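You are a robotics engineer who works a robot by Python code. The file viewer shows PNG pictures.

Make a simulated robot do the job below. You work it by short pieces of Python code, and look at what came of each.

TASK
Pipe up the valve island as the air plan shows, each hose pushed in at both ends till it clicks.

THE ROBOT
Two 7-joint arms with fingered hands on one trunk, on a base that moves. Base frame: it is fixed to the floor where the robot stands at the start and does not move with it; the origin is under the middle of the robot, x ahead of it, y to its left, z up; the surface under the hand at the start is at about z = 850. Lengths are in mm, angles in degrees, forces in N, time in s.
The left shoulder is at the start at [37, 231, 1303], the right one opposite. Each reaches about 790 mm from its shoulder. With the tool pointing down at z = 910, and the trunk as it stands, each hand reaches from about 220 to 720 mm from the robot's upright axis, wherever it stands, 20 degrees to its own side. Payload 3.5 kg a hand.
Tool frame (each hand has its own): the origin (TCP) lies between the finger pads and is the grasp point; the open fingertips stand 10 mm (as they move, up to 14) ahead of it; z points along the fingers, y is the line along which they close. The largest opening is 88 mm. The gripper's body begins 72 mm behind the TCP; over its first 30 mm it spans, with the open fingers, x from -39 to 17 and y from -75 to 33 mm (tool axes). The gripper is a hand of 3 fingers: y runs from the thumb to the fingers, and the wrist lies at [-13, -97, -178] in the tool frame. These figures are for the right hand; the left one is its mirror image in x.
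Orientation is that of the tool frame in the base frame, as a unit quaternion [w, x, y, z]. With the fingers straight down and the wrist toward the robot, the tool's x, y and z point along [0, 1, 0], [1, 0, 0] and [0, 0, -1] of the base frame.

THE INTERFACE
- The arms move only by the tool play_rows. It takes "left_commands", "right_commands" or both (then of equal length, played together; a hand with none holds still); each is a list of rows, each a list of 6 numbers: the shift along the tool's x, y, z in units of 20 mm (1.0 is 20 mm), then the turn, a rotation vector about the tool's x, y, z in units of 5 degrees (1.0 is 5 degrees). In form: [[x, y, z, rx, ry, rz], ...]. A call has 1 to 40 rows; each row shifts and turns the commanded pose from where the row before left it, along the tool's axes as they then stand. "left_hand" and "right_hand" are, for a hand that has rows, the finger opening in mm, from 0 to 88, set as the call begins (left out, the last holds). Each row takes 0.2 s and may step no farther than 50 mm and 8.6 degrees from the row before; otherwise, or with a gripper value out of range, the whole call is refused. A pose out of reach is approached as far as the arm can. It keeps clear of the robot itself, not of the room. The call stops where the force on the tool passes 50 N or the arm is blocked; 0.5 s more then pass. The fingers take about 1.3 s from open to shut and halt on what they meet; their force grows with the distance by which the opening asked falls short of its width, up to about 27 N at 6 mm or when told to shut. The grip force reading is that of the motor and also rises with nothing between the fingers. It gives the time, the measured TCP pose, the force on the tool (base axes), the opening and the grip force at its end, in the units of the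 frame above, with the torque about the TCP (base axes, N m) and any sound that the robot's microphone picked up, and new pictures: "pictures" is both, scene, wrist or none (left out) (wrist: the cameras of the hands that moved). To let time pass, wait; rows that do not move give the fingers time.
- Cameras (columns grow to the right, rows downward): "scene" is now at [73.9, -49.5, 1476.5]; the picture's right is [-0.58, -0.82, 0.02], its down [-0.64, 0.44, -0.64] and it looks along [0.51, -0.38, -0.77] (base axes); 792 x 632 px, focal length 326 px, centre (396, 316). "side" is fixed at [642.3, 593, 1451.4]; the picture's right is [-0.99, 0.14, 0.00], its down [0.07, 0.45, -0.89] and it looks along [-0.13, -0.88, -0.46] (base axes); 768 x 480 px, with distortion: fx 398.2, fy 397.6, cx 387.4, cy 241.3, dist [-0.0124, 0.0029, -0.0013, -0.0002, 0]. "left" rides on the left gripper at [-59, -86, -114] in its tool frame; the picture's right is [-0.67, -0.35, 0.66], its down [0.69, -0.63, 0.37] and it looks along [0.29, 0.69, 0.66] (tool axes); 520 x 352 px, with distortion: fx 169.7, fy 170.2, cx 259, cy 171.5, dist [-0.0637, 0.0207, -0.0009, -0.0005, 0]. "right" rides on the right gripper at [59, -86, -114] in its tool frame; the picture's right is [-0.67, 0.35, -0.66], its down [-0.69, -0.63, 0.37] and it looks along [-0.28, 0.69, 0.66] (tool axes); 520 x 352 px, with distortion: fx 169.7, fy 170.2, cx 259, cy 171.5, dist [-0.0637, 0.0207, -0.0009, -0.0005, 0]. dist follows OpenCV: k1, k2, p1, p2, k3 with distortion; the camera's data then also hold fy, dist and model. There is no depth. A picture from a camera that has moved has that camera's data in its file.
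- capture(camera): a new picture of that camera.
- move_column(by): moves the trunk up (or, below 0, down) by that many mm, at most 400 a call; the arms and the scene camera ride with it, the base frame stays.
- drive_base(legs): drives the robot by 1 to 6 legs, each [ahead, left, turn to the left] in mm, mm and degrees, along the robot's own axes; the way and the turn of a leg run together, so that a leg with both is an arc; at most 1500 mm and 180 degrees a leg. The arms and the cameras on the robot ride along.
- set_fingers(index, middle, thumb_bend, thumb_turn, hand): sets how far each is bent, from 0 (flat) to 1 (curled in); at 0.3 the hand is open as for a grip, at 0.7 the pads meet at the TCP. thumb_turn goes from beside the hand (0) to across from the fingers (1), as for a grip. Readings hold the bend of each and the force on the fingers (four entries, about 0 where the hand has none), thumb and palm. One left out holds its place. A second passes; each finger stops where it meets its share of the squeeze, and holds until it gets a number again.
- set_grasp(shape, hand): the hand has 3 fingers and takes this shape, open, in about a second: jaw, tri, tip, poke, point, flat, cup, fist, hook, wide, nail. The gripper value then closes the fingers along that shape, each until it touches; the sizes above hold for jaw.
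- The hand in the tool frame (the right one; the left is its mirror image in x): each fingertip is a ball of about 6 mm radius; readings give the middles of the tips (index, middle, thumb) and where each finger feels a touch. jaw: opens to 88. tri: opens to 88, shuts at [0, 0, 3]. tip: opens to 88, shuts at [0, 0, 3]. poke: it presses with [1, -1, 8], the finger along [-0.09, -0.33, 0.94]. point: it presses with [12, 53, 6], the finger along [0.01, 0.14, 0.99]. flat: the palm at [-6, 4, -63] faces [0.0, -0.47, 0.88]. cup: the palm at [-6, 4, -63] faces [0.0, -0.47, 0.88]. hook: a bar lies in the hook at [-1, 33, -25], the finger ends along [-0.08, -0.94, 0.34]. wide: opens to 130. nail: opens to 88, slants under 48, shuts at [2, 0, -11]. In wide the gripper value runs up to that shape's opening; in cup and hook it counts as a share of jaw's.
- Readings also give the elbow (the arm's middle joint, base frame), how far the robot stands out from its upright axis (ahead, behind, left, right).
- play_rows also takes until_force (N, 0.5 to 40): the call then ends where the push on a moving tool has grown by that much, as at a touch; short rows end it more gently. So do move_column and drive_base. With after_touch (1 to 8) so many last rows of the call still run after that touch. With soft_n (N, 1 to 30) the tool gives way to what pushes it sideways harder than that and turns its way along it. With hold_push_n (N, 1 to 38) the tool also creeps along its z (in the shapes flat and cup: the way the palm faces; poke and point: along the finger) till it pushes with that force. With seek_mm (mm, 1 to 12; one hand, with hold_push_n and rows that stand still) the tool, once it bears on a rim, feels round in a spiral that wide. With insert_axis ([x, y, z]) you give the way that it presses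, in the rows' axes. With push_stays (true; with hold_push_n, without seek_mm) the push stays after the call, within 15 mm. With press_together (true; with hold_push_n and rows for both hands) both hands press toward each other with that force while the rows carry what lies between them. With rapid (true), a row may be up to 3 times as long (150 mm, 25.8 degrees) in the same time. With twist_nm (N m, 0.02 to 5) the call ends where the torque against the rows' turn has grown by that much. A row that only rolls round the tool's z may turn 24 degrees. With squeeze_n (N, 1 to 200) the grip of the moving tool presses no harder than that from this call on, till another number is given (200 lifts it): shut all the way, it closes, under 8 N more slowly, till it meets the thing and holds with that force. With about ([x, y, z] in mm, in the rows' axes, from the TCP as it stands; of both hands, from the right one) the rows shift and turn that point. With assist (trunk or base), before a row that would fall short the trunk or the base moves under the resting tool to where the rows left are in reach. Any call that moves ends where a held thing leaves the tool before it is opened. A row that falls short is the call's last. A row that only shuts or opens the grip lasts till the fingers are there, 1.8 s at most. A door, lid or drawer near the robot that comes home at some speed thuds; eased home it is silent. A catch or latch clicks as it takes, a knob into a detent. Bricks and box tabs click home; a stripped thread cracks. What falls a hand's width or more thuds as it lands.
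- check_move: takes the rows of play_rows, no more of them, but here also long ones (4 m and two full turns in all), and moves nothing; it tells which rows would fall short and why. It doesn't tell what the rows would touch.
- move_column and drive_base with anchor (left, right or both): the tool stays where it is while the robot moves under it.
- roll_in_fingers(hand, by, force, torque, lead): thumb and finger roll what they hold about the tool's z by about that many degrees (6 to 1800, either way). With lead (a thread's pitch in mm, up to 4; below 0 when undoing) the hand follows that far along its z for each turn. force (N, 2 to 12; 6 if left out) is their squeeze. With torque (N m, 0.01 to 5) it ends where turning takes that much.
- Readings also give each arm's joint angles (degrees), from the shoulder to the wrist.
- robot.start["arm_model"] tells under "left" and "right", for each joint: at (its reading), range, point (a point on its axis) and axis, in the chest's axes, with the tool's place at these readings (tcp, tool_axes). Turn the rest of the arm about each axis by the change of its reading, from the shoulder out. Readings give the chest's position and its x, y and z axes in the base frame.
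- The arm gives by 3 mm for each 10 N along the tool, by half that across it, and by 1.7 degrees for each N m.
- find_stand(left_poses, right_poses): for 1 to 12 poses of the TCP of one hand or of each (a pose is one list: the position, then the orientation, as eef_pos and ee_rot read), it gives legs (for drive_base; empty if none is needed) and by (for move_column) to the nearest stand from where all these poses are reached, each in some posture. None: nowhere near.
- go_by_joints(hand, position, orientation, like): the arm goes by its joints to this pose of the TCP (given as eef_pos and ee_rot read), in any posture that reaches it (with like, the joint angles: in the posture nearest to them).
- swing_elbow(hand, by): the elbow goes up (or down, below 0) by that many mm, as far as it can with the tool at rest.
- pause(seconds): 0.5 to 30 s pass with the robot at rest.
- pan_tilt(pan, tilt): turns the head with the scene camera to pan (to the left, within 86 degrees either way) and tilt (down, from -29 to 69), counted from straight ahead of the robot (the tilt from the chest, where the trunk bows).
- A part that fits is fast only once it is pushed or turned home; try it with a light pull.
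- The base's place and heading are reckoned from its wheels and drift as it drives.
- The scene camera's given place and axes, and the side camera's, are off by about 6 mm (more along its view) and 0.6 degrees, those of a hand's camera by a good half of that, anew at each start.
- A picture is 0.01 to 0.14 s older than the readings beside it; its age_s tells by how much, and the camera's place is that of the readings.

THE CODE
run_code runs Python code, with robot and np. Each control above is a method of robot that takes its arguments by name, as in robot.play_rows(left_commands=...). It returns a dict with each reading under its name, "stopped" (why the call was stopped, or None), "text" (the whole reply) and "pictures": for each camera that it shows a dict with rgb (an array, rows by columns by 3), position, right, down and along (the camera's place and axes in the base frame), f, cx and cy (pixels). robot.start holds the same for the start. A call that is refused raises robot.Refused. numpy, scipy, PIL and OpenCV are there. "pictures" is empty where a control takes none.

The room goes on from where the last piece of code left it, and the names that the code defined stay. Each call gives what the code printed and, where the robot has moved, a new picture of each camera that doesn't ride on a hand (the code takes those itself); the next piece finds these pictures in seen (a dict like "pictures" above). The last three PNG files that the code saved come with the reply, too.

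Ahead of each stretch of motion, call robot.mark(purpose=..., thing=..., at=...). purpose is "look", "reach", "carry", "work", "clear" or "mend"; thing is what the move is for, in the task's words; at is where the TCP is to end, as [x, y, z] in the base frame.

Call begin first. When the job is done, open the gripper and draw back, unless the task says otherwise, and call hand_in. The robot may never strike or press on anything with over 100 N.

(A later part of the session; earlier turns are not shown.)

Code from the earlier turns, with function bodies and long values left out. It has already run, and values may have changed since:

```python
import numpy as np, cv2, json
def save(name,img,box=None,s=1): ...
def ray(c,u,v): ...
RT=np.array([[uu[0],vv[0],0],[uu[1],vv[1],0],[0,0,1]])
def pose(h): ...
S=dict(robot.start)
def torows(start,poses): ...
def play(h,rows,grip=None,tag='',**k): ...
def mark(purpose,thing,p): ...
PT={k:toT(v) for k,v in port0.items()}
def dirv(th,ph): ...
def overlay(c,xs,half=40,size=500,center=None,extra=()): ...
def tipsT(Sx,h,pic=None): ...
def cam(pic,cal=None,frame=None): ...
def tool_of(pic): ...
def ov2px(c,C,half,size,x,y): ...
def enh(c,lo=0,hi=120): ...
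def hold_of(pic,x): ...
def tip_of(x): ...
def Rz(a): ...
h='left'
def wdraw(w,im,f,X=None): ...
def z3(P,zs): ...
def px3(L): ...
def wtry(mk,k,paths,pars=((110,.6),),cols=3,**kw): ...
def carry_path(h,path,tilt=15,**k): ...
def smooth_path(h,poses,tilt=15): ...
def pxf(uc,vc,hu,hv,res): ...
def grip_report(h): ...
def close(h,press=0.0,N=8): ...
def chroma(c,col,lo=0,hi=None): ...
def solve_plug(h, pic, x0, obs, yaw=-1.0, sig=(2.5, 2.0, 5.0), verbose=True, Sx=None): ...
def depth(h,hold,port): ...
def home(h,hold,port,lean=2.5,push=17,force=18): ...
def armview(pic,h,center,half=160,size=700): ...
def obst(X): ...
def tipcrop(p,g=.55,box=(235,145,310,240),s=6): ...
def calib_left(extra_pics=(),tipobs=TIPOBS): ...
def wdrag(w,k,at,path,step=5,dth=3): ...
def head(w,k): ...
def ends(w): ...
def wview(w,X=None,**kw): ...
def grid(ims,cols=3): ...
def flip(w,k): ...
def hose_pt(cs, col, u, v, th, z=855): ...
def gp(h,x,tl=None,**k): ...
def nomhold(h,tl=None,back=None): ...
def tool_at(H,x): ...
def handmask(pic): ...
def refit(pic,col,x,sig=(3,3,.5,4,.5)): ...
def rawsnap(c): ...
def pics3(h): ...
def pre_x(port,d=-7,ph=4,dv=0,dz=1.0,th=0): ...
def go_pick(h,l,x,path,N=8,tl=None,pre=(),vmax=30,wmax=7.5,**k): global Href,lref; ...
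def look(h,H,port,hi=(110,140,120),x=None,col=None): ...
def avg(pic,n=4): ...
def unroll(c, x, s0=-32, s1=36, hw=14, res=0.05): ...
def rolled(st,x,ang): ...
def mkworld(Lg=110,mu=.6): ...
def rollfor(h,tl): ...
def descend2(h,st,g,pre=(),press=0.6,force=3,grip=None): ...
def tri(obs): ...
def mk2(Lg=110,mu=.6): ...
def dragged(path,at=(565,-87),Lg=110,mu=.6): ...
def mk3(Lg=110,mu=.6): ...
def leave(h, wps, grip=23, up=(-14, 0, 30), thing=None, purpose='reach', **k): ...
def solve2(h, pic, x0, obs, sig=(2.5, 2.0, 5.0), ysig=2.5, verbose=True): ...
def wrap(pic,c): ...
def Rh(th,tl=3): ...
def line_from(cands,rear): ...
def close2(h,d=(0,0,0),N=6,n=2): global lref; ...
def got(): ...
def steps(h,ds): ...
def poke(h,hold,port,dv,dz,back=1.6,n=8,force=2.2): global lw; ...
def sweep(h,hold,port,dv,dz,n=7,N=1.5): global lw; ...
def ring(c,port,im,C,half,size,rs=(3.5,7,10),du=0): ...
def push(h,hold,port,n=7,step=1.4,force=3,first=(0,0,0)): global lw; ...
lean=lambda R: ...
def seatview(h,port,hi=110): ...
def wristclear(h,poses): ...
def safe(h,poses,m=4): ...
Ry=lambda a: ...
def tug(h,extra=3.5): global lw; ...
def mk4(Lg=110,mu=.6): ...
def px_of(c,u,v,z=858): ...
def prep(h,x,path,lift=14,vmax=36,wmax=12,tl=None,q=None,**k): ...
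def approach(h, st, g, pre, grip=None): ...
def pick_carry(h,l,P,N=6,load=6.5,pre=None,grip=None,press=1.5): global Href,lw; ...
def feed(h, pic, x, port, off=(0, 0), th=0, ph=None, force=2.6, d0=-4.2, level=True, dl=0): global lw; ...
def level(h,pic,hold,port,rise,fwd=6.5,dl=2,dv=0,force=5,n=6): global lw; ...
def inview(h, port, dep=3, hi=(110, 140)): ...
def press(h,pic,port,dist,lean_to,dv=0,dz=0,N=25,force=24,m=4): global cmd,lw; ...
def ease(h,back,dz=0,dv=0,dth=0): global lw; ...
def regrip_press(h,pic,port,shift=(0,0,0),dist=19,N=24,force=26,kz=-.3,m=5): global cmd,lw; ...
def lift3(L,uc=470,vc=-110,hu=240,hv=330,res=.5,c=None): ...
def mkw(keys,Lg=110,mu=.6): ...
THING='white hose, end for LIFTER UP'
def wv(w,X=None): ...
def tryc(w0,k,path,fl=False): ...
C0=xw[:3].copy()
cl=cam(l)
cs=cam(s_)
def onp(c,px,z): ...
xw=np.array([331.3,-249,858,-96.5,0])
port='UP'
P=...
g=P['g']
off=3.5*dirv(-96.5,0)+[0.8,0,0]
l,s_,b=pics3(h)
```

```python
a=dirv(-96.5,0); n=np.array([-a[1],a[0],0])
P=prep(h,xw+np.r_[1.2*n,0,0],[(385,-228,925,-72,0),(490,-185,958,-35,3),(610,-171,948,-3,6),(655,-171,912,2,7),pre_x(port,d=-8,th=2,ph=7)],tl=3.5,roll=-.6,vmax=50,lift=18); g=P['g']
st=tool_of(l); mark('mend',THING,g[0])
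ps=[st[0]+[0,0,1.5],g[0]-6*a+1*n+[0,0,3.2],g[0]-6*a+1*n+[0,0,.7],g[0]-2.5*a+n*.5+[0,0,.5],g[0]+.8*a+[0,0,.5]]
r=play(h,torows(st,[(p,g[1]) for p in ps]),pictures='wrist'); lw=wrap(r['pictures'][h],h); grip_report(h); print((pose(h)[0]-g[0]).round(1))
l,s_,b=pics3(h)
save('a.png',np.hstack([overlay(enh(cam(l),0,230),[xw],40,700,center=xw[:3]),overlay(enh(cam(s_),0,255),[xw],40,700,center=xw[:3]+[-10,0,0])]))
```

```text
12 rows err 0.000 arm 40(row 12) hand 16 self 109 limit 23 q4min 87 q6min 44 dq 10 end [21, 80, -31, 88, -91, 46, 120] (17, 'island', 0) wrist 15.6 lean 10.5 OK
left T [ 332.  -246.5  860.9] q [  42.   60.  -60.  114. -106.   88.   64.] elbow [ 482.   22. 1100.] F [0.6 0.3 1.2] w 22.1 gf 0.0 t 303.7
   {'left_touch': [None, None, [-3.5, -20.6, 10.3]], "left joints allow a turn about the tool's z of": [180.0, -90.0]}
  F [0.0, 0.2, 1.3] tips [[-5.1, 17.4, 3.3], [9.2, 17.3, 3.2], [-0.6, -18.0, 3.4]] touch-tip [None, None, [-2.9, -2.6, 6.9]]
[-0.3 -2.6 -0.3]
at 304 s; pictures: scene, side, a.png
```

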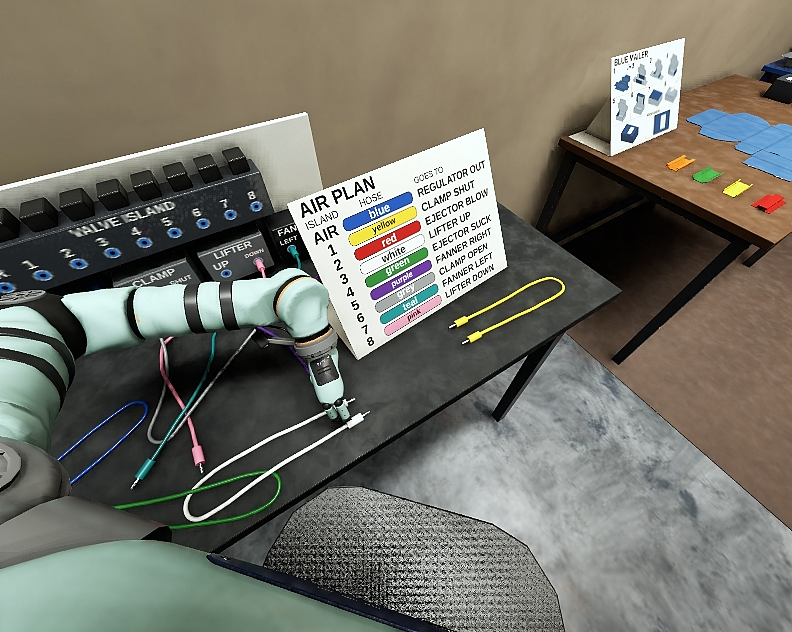

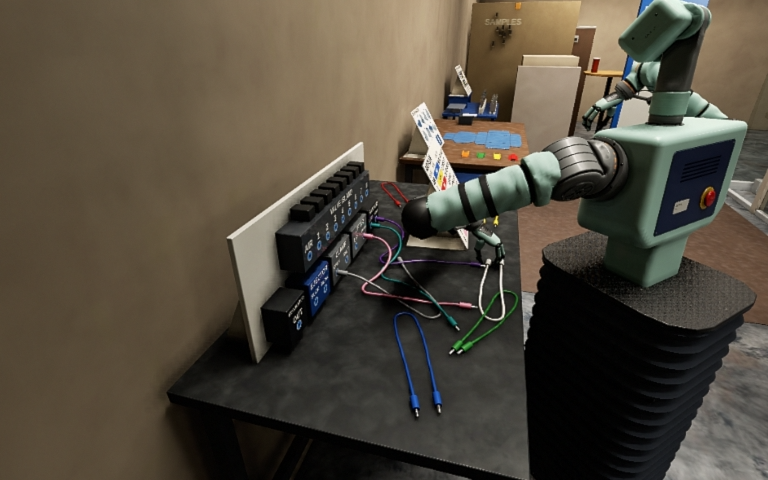

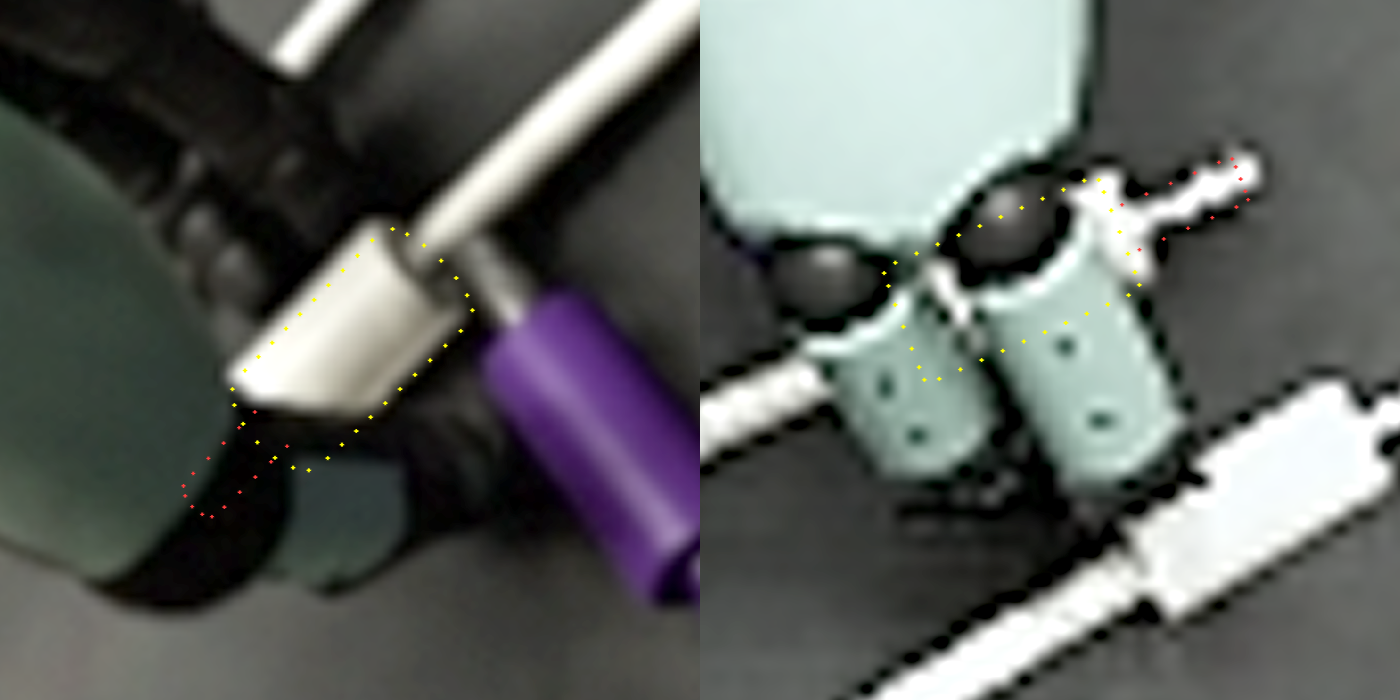

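```python
mark('reach',THING,g[0])
r=play(h,steps(h,[(-.8,2.2,-0.2),(0,0,-1.3)])); grip_report(h); Fz=S[h+'_ft_force'][2]; print((pose(h)[0]-g[0]).round(1))
okg=close2(h,(0,0,-float(np.clip((6.3-Fz)/3,0,2.0))),6); print(okg)
f=S[h+'_finger forces']
if okg and min(f[0],f[1])>0.8:
    Href=P['H']; mark('carry',THING,P['poses'][-1][0]); r=play(h,P['rows'],rapid=True,pictures='wrist'); grip_report(h); lw=wrap(r['pictures'][h],h)
```

```text
left T [ 331.  -243.1  860.9] q [  42.   60.  -60.  114. -106.   88.   64.] elbow [ 482.   22. 1101.] F [-0.2 -1.1  3. ] w 22.1 gf 0.0 t 304.2
   {'left_touch': [None, [9.8, 34.0, -0.4], [-2.1, -20.1, 9.5]], "left joints allow a turn about the tool's z of": [180.0, -90.0]}
  F [0.1, 0.3, 3.4] tips [[-5.1, 17.4, 3.3], [9.2, 17.3, 3.2], [0.2, -17.8, 3.2]] touch-tip [None, [0.6, 16.7, -3.6], [-2.3, -2.3, 6.3]]
[-1.4  0.8 -0.3]
left T [ 332.8 -243.6  861.2] q [  42.   60.  -60.  114. -106.   88.   64.] elbow [ 482.   20. 1102.] F [ 2.  -0.4  6.7] w 6.1 gf 6.2 t 305.4
   {'left_mean force': [1.77, -1.26, 7.94], 'left_touch': [[-6.5, 7.9, 6.2], [9.2, 4.3, 4.0], [-2.5, -15.9, 9.5]], 'right_mean force': [0.03, -0.17, 0.21], "left joints allow a turn about the tool's z of": [180.0, -90.0]}
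  F [0.9, 1.1, 8.3] tips [[-5.2, 11.2, 4.0], [9.4, 9.4, 3.9], [0.4, -13.9, 3.1]] touch-tip [[-1.3, -3.3, 2.2], [-0.2, -5.1, 0.1], [-2.9, -2.0, 6.4]]
True
left T [ 667.2 -169.5  902.5] q [ 20.  81. -31.  88. -89.  44. 120.] elbow [ 459.  135. 1164.] F [ 0.1  0.2 -0.5] w 6.0 gf 6.4 t 308.2
   {'left_touch': [[-4.5, 5.8, 3.2], [9.1, 5.0, 3.1], [0.8, -7.6, 2.2]], "left joints allow a turn about the tool's z of": [260.0, -10.0]}
  F [3.8, 3.6, 7.4] tips [[-5.1, 10.1, 4.1], [9.4, 9.8, 4.1], [0.6, -12.0, 2.8]] touch-tip [[0.6, -4.3, -0.9], [-0.3, -4.8, -1.0], [0.2, 4.4, -0.6]]
at 308 s; pictures: scene, side
```

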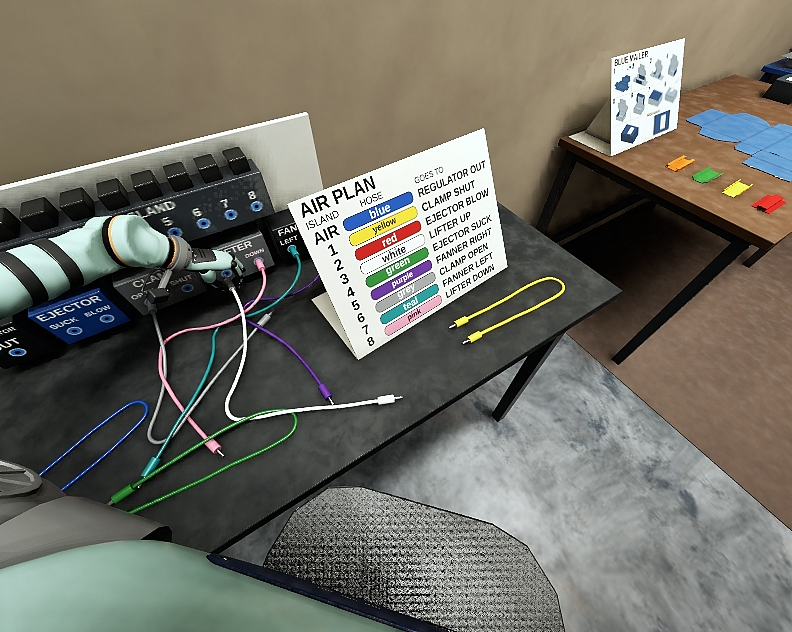

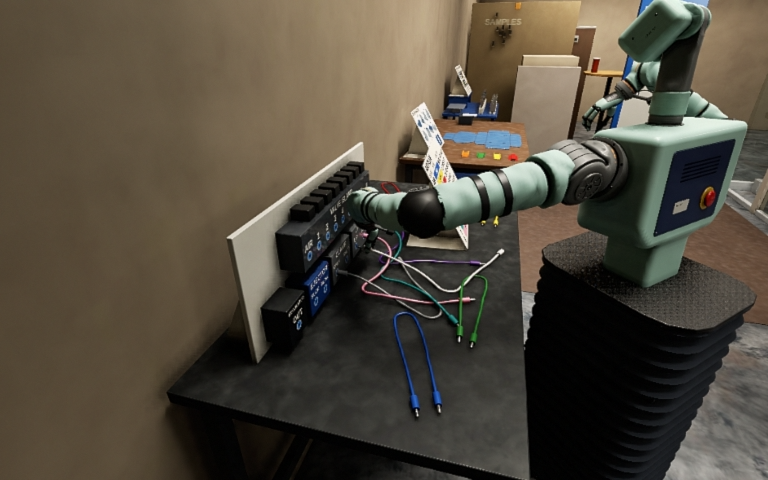

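```python
l,s_,b=got(); H=P['H']; x0=look(h,H,port,hi=(200,220,160))
```

```text
nominal [ 674.  -169.2  900.7    2.5    7. ] tip [-6.2  3.   1.3]
at 308 s; pictures: a.png, b.png
```

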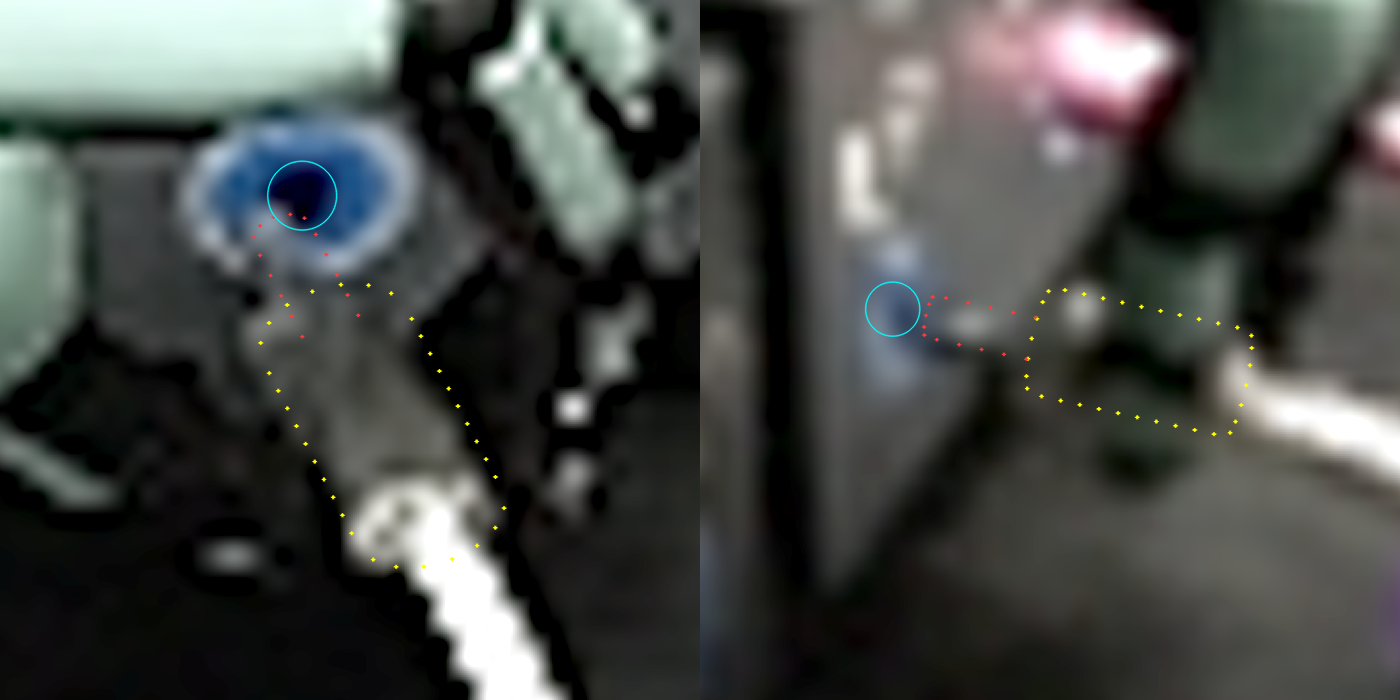

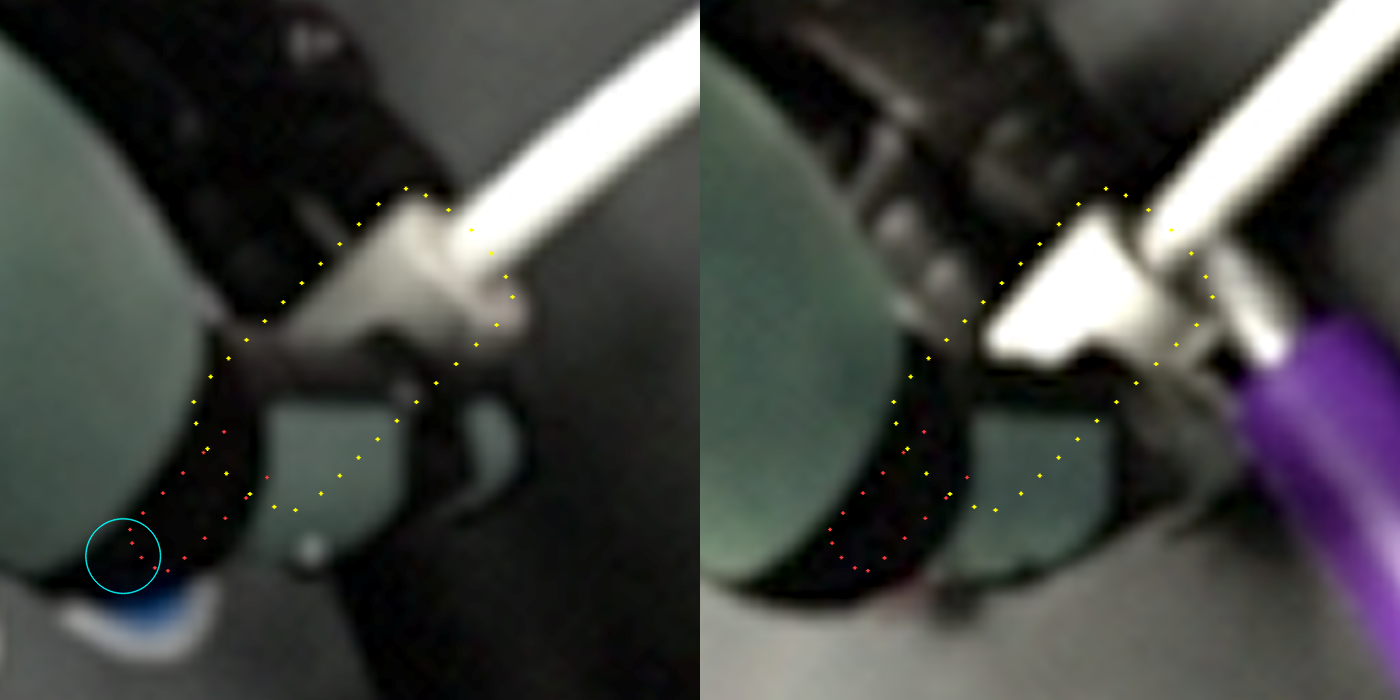

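```python
def rd(w=(),s=(),sd=()):
    # observations read off the 'look' crops: (kind,x,y[,along],sigma)
    o=[]
    for c,C,hf,L in ((cam(l),x0[:3],30,w),(cam(s_),x0[:3]+[12,0,0],35,s),(cam(b),x0[:3]+[12,0,0],45,sd)):
        for e in L:
            px=np.array(ov2px(c,C,hf,700,e[1],e[2]),float)
            o.append(('pt',c,e[3],px,e[4]) if e[0]=='pt' else ('ln',c,px,e[3]))
    return o
obs=rd(w=[('pt',468,264,-13,.4),('ln',550,187,.7)],s=[('pt',420,520,-13,.6),('ln',318,330,.6),('ln',266,232,.7)],sd=[('ln',270,324,1.0),('pt',532,380,-13,1.5)])
x=solve2(h,l,x0,obs); print('tip',(tip_of(x)-PT[port]).round(1),'hold',hold_of(l,x)['C'].round(1)); look(h,H,port,hi=(200,220,160),x=x)
```

```text
x [ 674.  -168.   900.4    2.6    9.9] d [ 0.   1.1 -0.4  0.1  2.8] tip sd [0.5 0.4 1.2] res [ 0.  -0.2  0.6  0.7 -0.4 -1.2 -0.  -0.4  0.3  1.2 -0.  -0.1  0.1  0.1  1.2]
tip [-6.4  4.1  2.3] hold [ 5.  -1.7  2.8]
nominal [ 674.  -169.2  900.7    2.5    7. ] tip [-6.2  3.   1.3]
at 308 s; pictures: a.png, b.png
```

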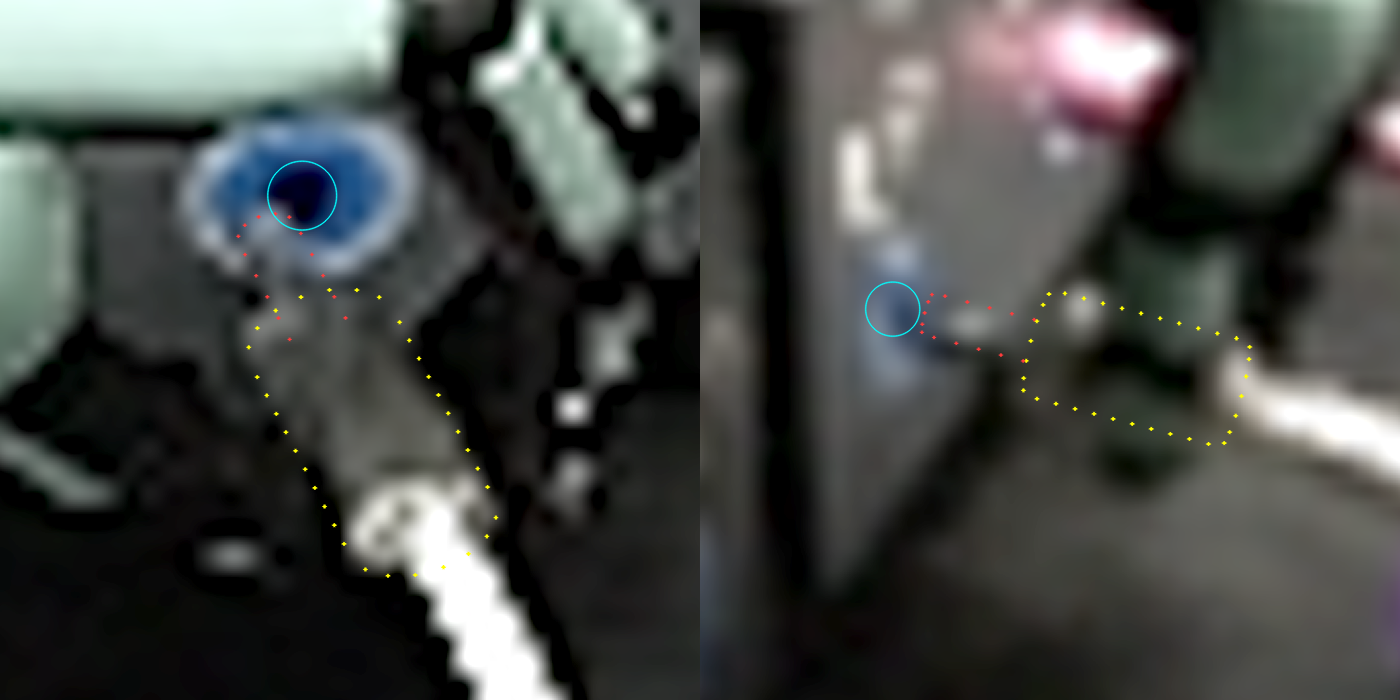

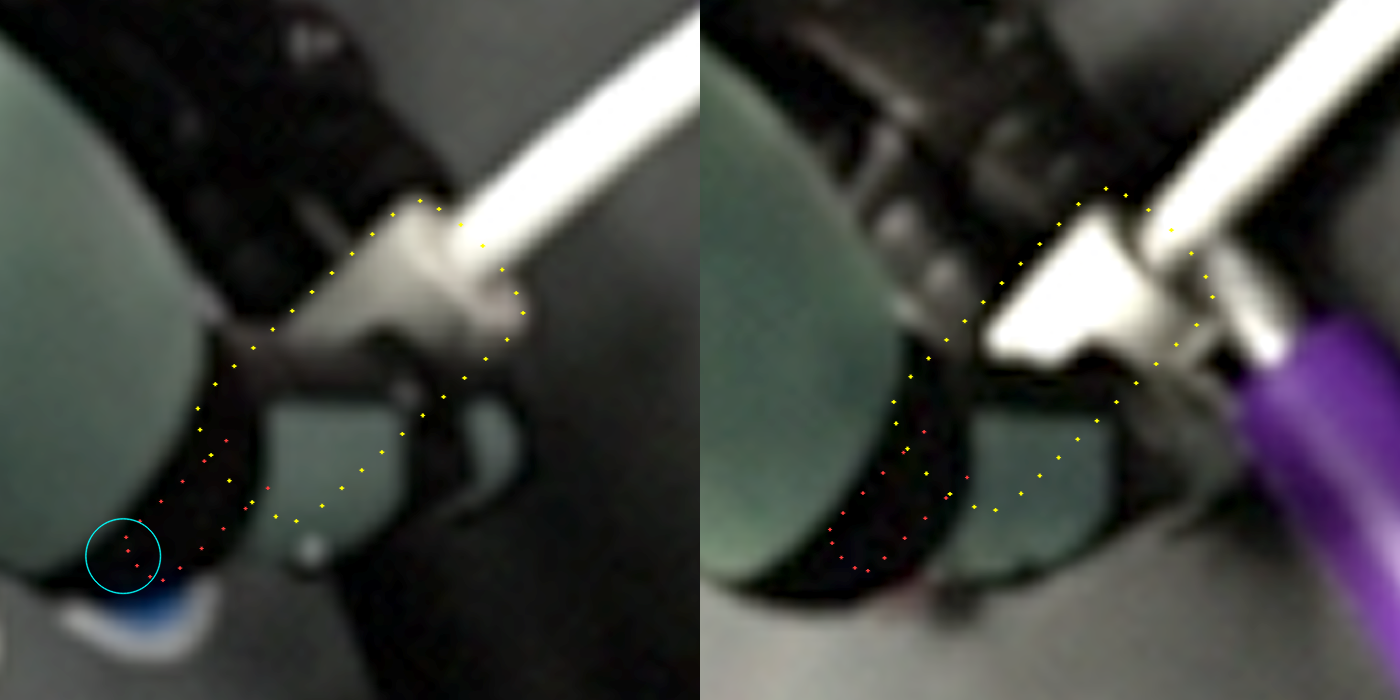

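```python
mark('work',THING,PT[port]+[-20,0,0]); hold,d=feed(h,l,x,port,off=(0,-0.2),th=0,ph=9.5,dl=2)
```

```text
clear (3, 'island', 0) wrist 2.5 NOT CLEAR
at 308 s; pictures: none, as the robot has not moved
```

```python
hold,d=feed(h,l,x,port,off=(0,-0.2),th=0,ph=9.9,dl=4)
```

```text
clear (5, 'island', 0) wrist 3.7 NOT CLEAR
at 308 s; pictures: none, as the robot has not moved
```

```python
hold,d=feed(h,l,x,port,off=(0,-0.2),th=1.3,ph=10.2,dl=4)
```

```text
clear (8, 'island', 0) wrist 6.7 
left T [ 673.9 -172.3  900.6] q [ 21.  80. -32.  87. -91.  44. 119.] elbow [ 459.  130. 1159.] F [-1.4 -0.3 -0.7] w 5.5 gf 6.1 t 310.8
  STOPPED stopped in row 9 (left hand): the force on the tool changed by as much as was asked; the commanded pose now lies on the row's line, as far along as the tool got
   {'left_touch': [[-4.9, 6.7, 3.4], [8.5, 4.9, 4.5], [0.5, -7.6, 3.0]], "left joints allow a turn about the tool's z of": [260.0, -10.0], 'stopped in row 9 (left hand)': "the force on the tool changed by as much as was asked; the commanded pose now lies on the row's line, as far along as the tool got"}
  tip at [ 0.  -0.5  1.7] None rows [-5.3, -4.2, -2.9, -1.8, -0.6, 0.5]
  F [3.9, 3.5, 7.5] tips [[-5.1, 10.1, 4.1], [8.9, 8.3, 4.1], [-0.4, -12.4, 2.2]] touch-tip [[0.2, -3.4, -0.7], [-0.4, -3.4, 0.4], [0.9, 4.8, 0.8]]
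at 311 s; pictures: scene, side
```

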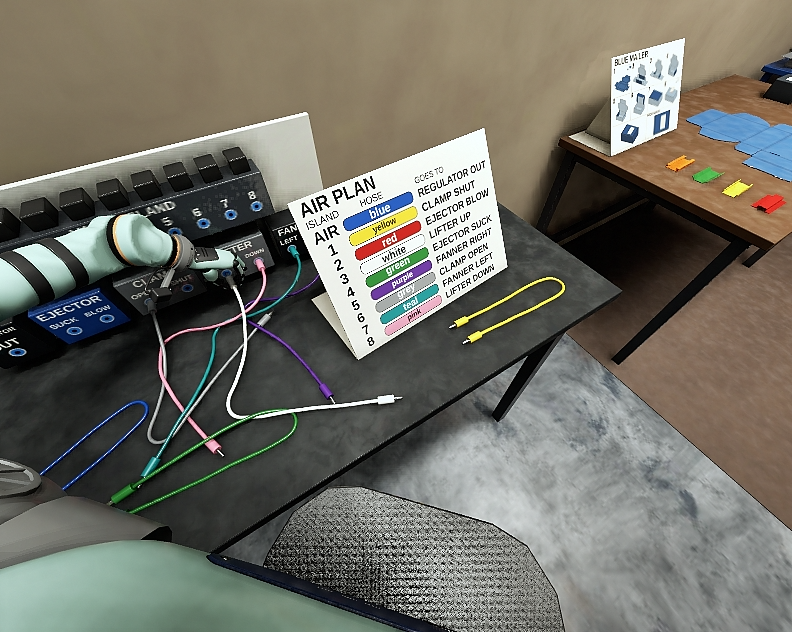

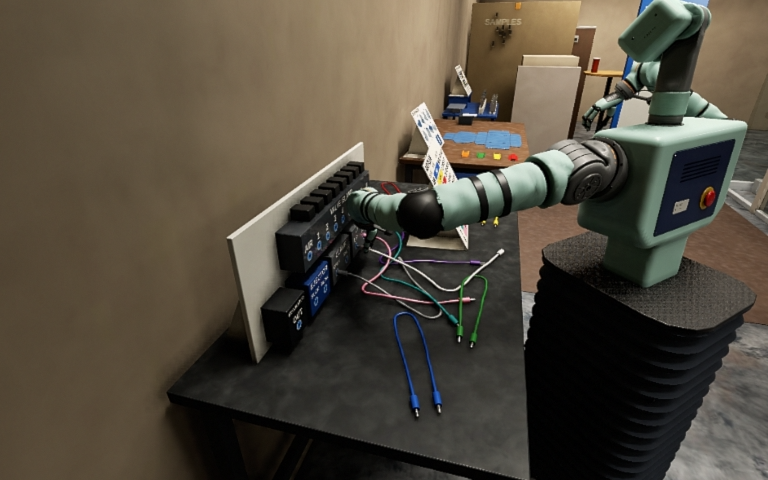

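```python
l,s_,b=got(); x0=look(h,hold,port,hi=(200,200,160))
```

```text
nominal [ 680.6 -172.1  898.7    1.4   11.9] tip [ 0.  -0.5  1.7]
at 311 s; pictures: a.png, b.png
```

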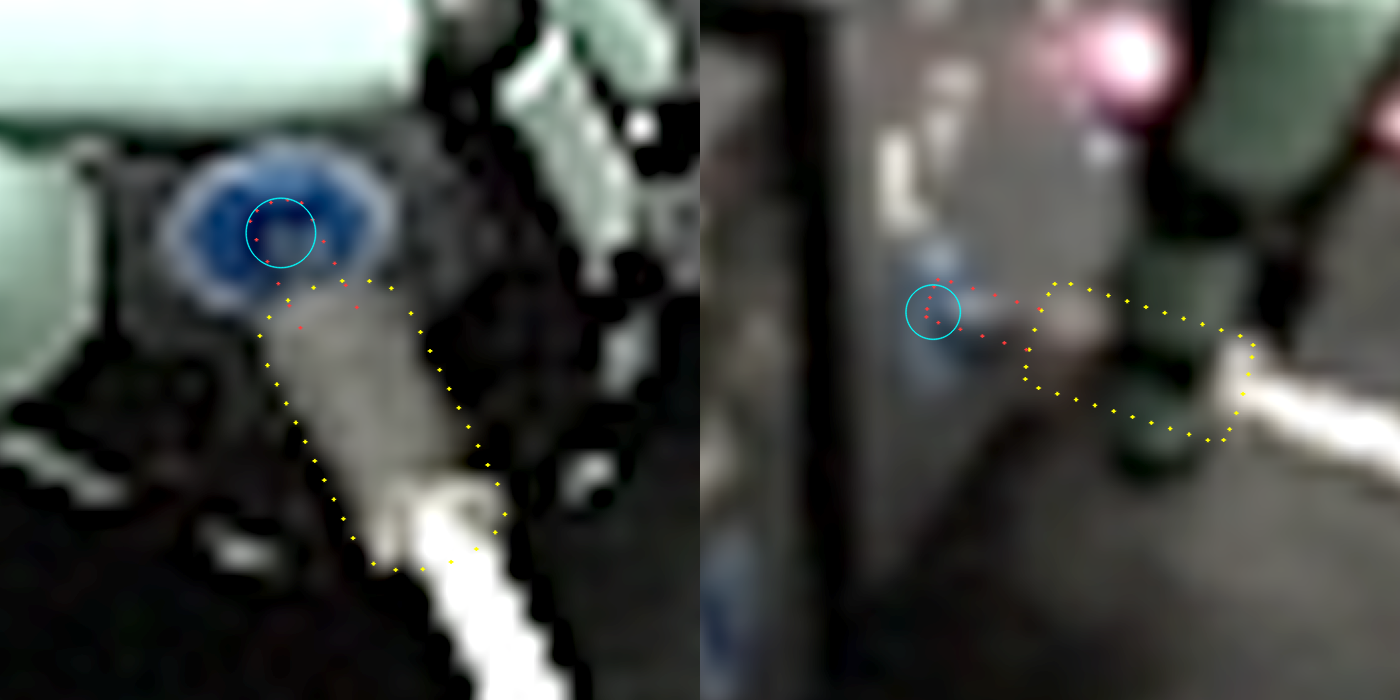

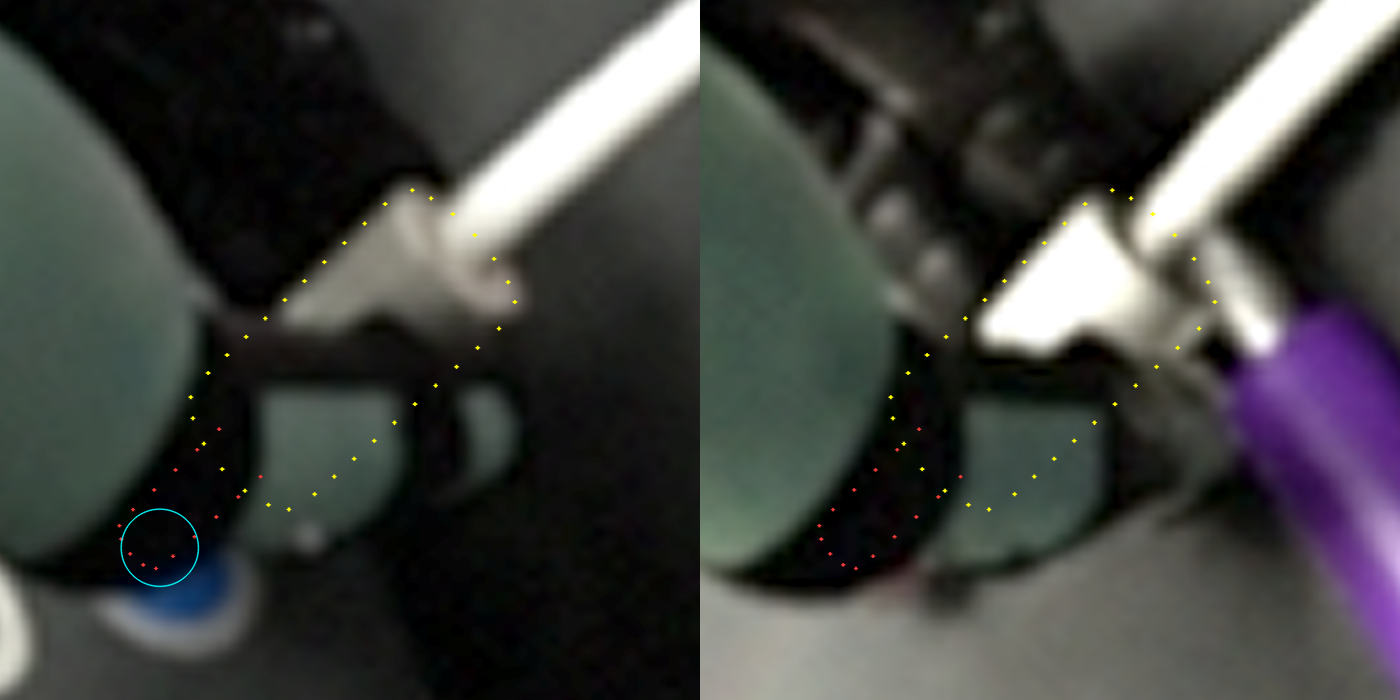

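```python
d=level(h,l,hold,port,3.9,fwd=6,dl=2,dv=0.6)
```

```text
clear (13, 'island', 3) wrist 12.7 
left T [ 675.4 -172.2  903.8] q [ 21.  81. -32.  88. -92.  43. 120.] elbow [ 462.  133. 1162.] F [-1.2 -0.9  0.6] w 5.5 gf 5.9 t 312.6
  STOPPED stopped in row 6 (left hand): the force on the tool changed by as much as was asked; the commanded pose now lies on the row's line, as far along as the tool got
   {'left_touch': [[-4.9, 6.4, 3.6], [8.3, 5.9, 4.3], [-0.6, -7.7, 3.1]], "left joints allow a turn about the tool's z of": [260.0, -10.0], 'stopped in row 6 (left hand)': "the force on the tool changed by as much as was asked; the commanded pose now lies on the row's line, as far along as the tool got"}
  tip at [ 2.3 -0.4  5.9] None
  F [3.7, 3.5, 7.0] tips [[-4.5, 8.7, 3.9], [9.1, 9.1, 3.3], [-0.5, -11.2, 2.5]] touch-tip [[-0.4, -2.3, -0.3], [-0.8, -3.2, 1.0], [-0.1, 3.5, 0.6]]
at 313 s; pictures: scene, side
```

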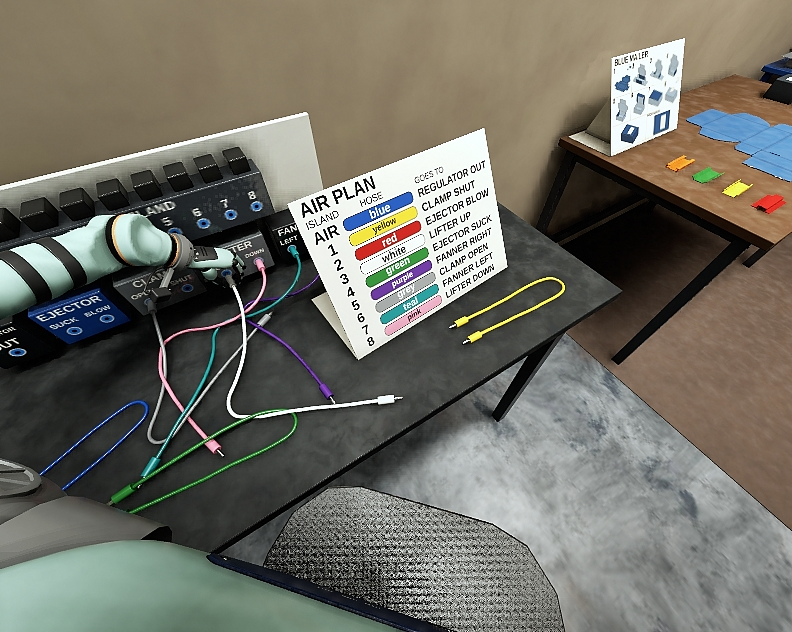

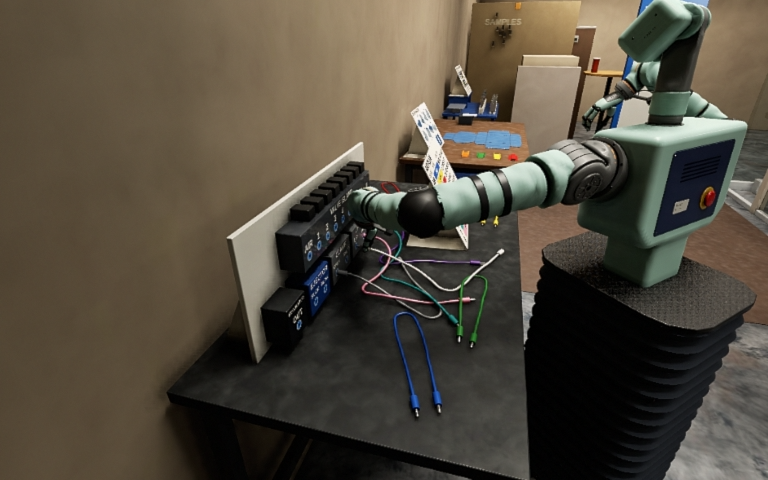

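```python
l,s_,b=got(); xr=inview(h,port,3,hi=(200,200))
```

```text
level plug in tool [ 3.6 -2.7  1.7] lean 14.3
at 313 s; pictures: a.png
```

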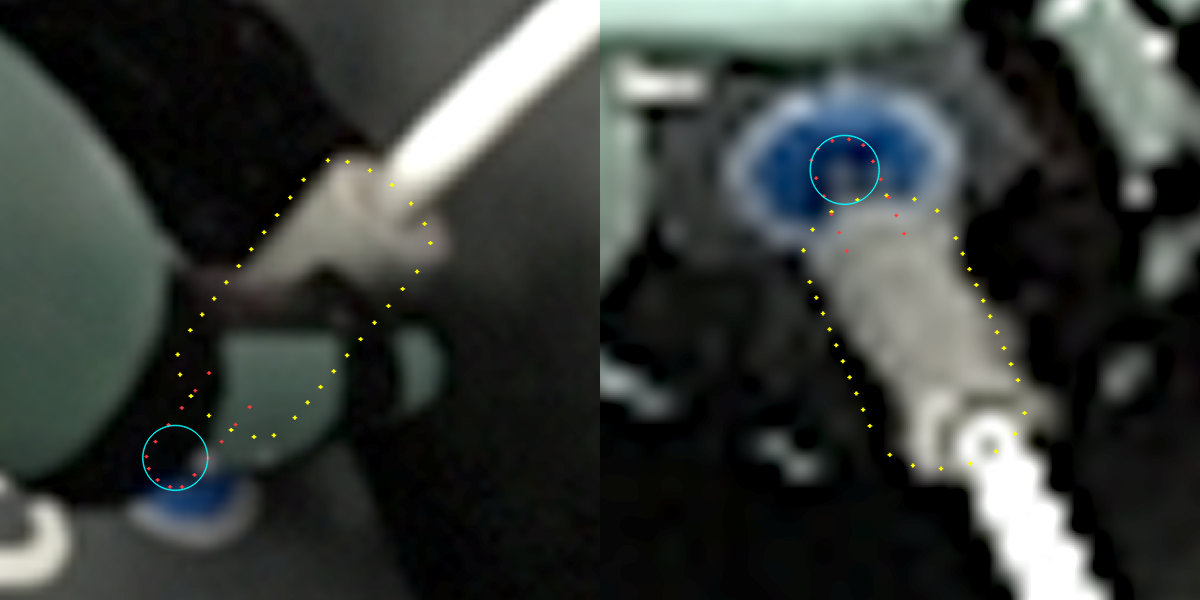

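```python
def rear(pw,ps,xr,port):
    cl,cs=cam(l),cam(s_); X=tri([(cl,np.array(ov2px(cl,xr[:3],30,600,*pw))),(cs,np.array(ov2px(cs,xr[:3]+[5,0,0],30,600,ps[0]-600,ps[1])))]); X=np.array(X[0] if isinstance(X,tuple) else X)
    d=X-PT[port]; print('rear-port',d.round(1),'depth past rim',round(42.5+d[0],1),'yaw',round(np.degrees(-d[1]/41),1),'pitch',round(np.degrees(-d[2]/41),1)); return d
rear((395,208),(983,430),xr,port)
```

```text
rear-port [-38.8  -1.8  -4.5] depth past rim 3.7 yaw 2.5 pitch 6.3
at 313 s; pictures: none, as the robot has not moved
```

```python
hd=press(h,l,port,22,18.5,dv=1.2,dz=-1.0,N=24,force=25); print(pose(h)[0].round(1),(np.array(S[h+'_ft_force'])@RT).round(1))
```

```text
wrist 5.8 (8, 'low', 6)
left T [ 685.1 -173.9  906. ] q [ 21.  80. -32.  87. -94.  40. 120.] elbow [ 461.  131. 1158.] F [-10.1   1.2   3.7] w 6.3 gf 23.7 t 314.6
  STOPPED stopped in row 6 (left hand): the force on the tool changed by as much as was asked; the commanded pose now lies on the row's line, as far along as the tool got
   {'left_touch': [[-5.5, 6.9, 2.6], [9.0, 5.1, 3.4], [-7.1, -6.8, 3.0]], "left joints allow a turn about the tool's z of": [250.0, 0.0], 'stopped in row 6 (left hand)': "the force on the tool changed by as much as was asked; the commanded pose now lies on the row's line, as far along as the tool got"}
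  F [15.9, 9.6, 26.4] tips [[-5.0, 8.9, 3.2], [11.4, 8.0, 2.4], [-7.4, -9.6, 2.2]] touch-tip [[-0.5, -2.0, -0.6], [-2.4, -2.9, 1.0], [0.3, 2.8, 0.8]]
heard None
[ 685.1 -173.9  906. ] [-10.1   1.2   3.7]
at 315 s; pictures: scene, side
```

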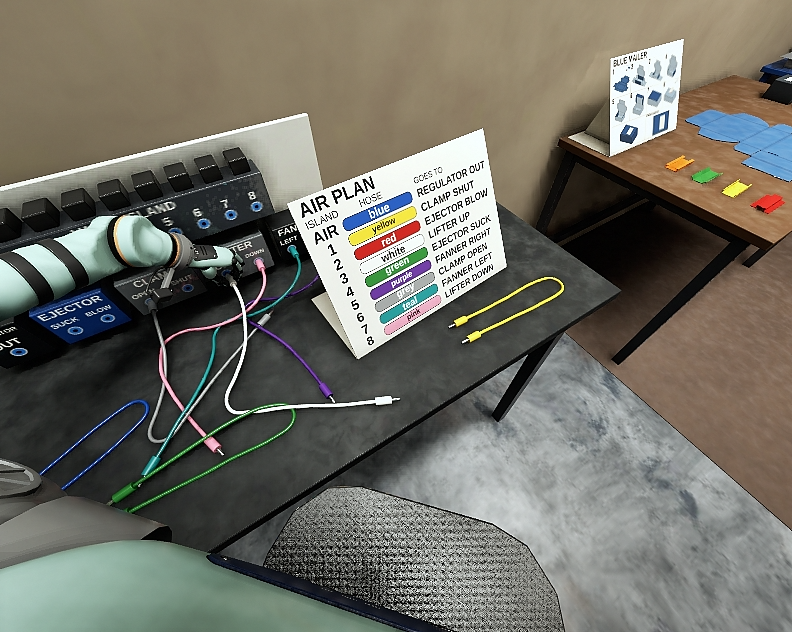

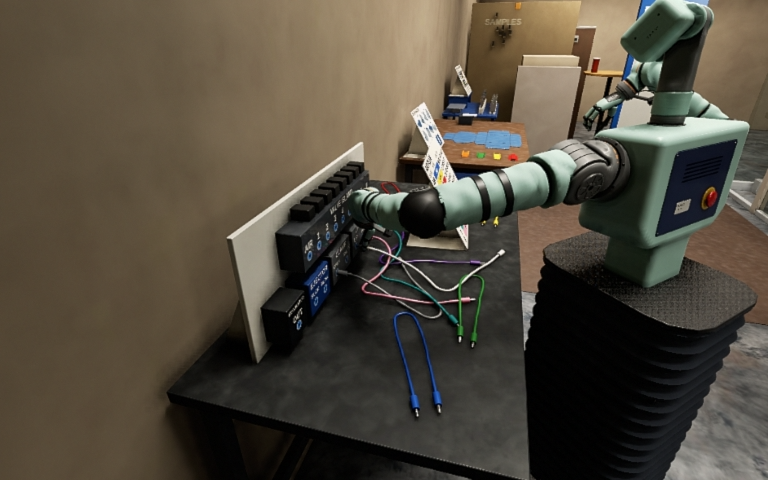

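```python
l,s_,b=got(); xr=inview(h,port,7,hi=(200,200)); print((np.array(S[h+'_moment'])@RT*1000).round())
```

```text
level plug in tool [-2.  -2.8  2. ] lean 18.1
[  -3.   31. -160.]
at 315 s; pictures: a.png
```

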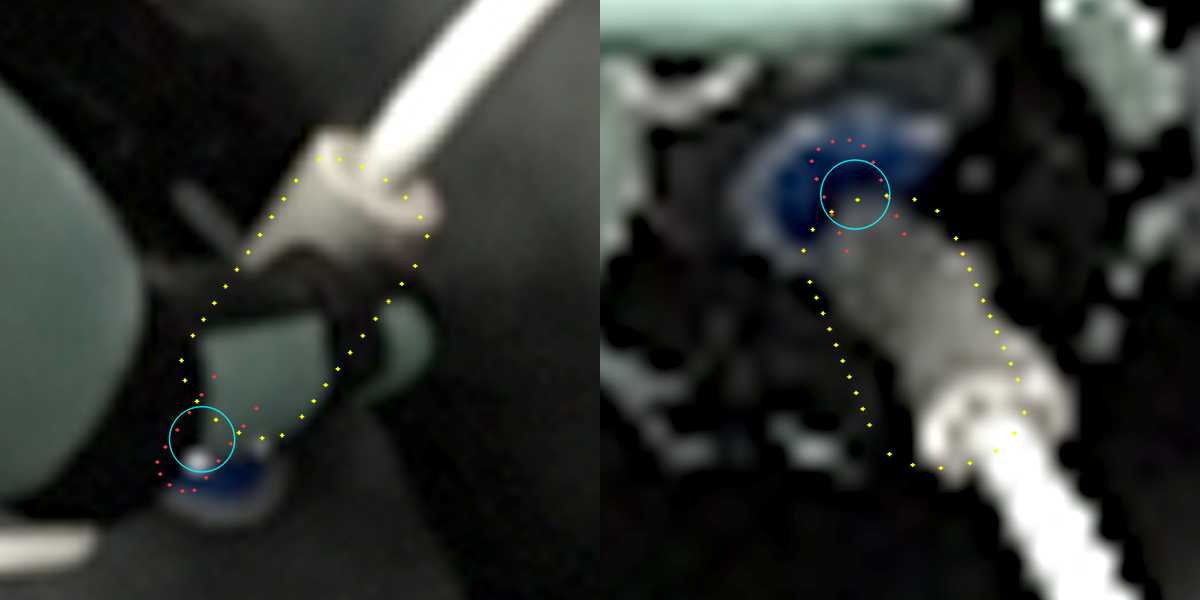

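```python
rear((377,178),(995,420),xr,port); print(tipsT(l['S'],h,l)[0].round(1)-PT[port].round(1))
```

```text
rear-port [-36.6  -3.4  -2.4] depth past rim 5.9 yaw 4.7 pitch 3.4
[[-24.8 -11.7  -1.9]
 [ -9.4 -10.6   3.9]
 [-27.6   6.8  -1.8]]
at 315 s; pictures: none, as the robot has not moved
```

```python
st=pose(h); new=[(st[0]+[0.3*k,1.25*k,0],Rz(-.6*k)@st[1]) for k in (1,2,3)]
print(wristclear(h,new))
r=play(h,torows(st,new),pictures='wrist'); lw=wrap(r['pictures'][h],h); grip_report(h); print(r.get('heard'),(np.array(S[h+'_ft_force'])@RT).round(1),(np.array(S[h+'_moment'])@RT*1000).round())
l,s_,b=pics3(h); xr=inview(h,port,7,hi=(200,200))
```

```text
14.446382273509698
left T [ 685.8 -170.2  906.1] q [ 20.  80. -31.  87. -92.  40. 116.] elbow [ 460.  133. 1163.] F [-11.   -4.2   3.6] w 6.3 gf 23.6 t 315.6
   {'left_touch': [[-5.0, 8.6, 2.8], [8.7, 6.1, 3.7], [-7.3, -6.1, 0.8]], "left joints allow a turn about the tool's z of": [250.0, -10.0]}
  F [16.1, 11.0, 22.9] tips [[-4.3, 9.6, 3.5], [10.2, 8.9, 2.1], [-7.1, -8.8, 2.4]] touch-tip [[-0.7, -1.0, -0.7], [-1.5, -2.8, 1.6], [-0.2, 2.7, -1.6]]
None [-11.   -4.2   3.6] [ -20.   46. -170.]
level plug in tool [-2.5 -1.1  2. ] lean 18.4
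at 316 s; pictures: scene, side, a.png
```

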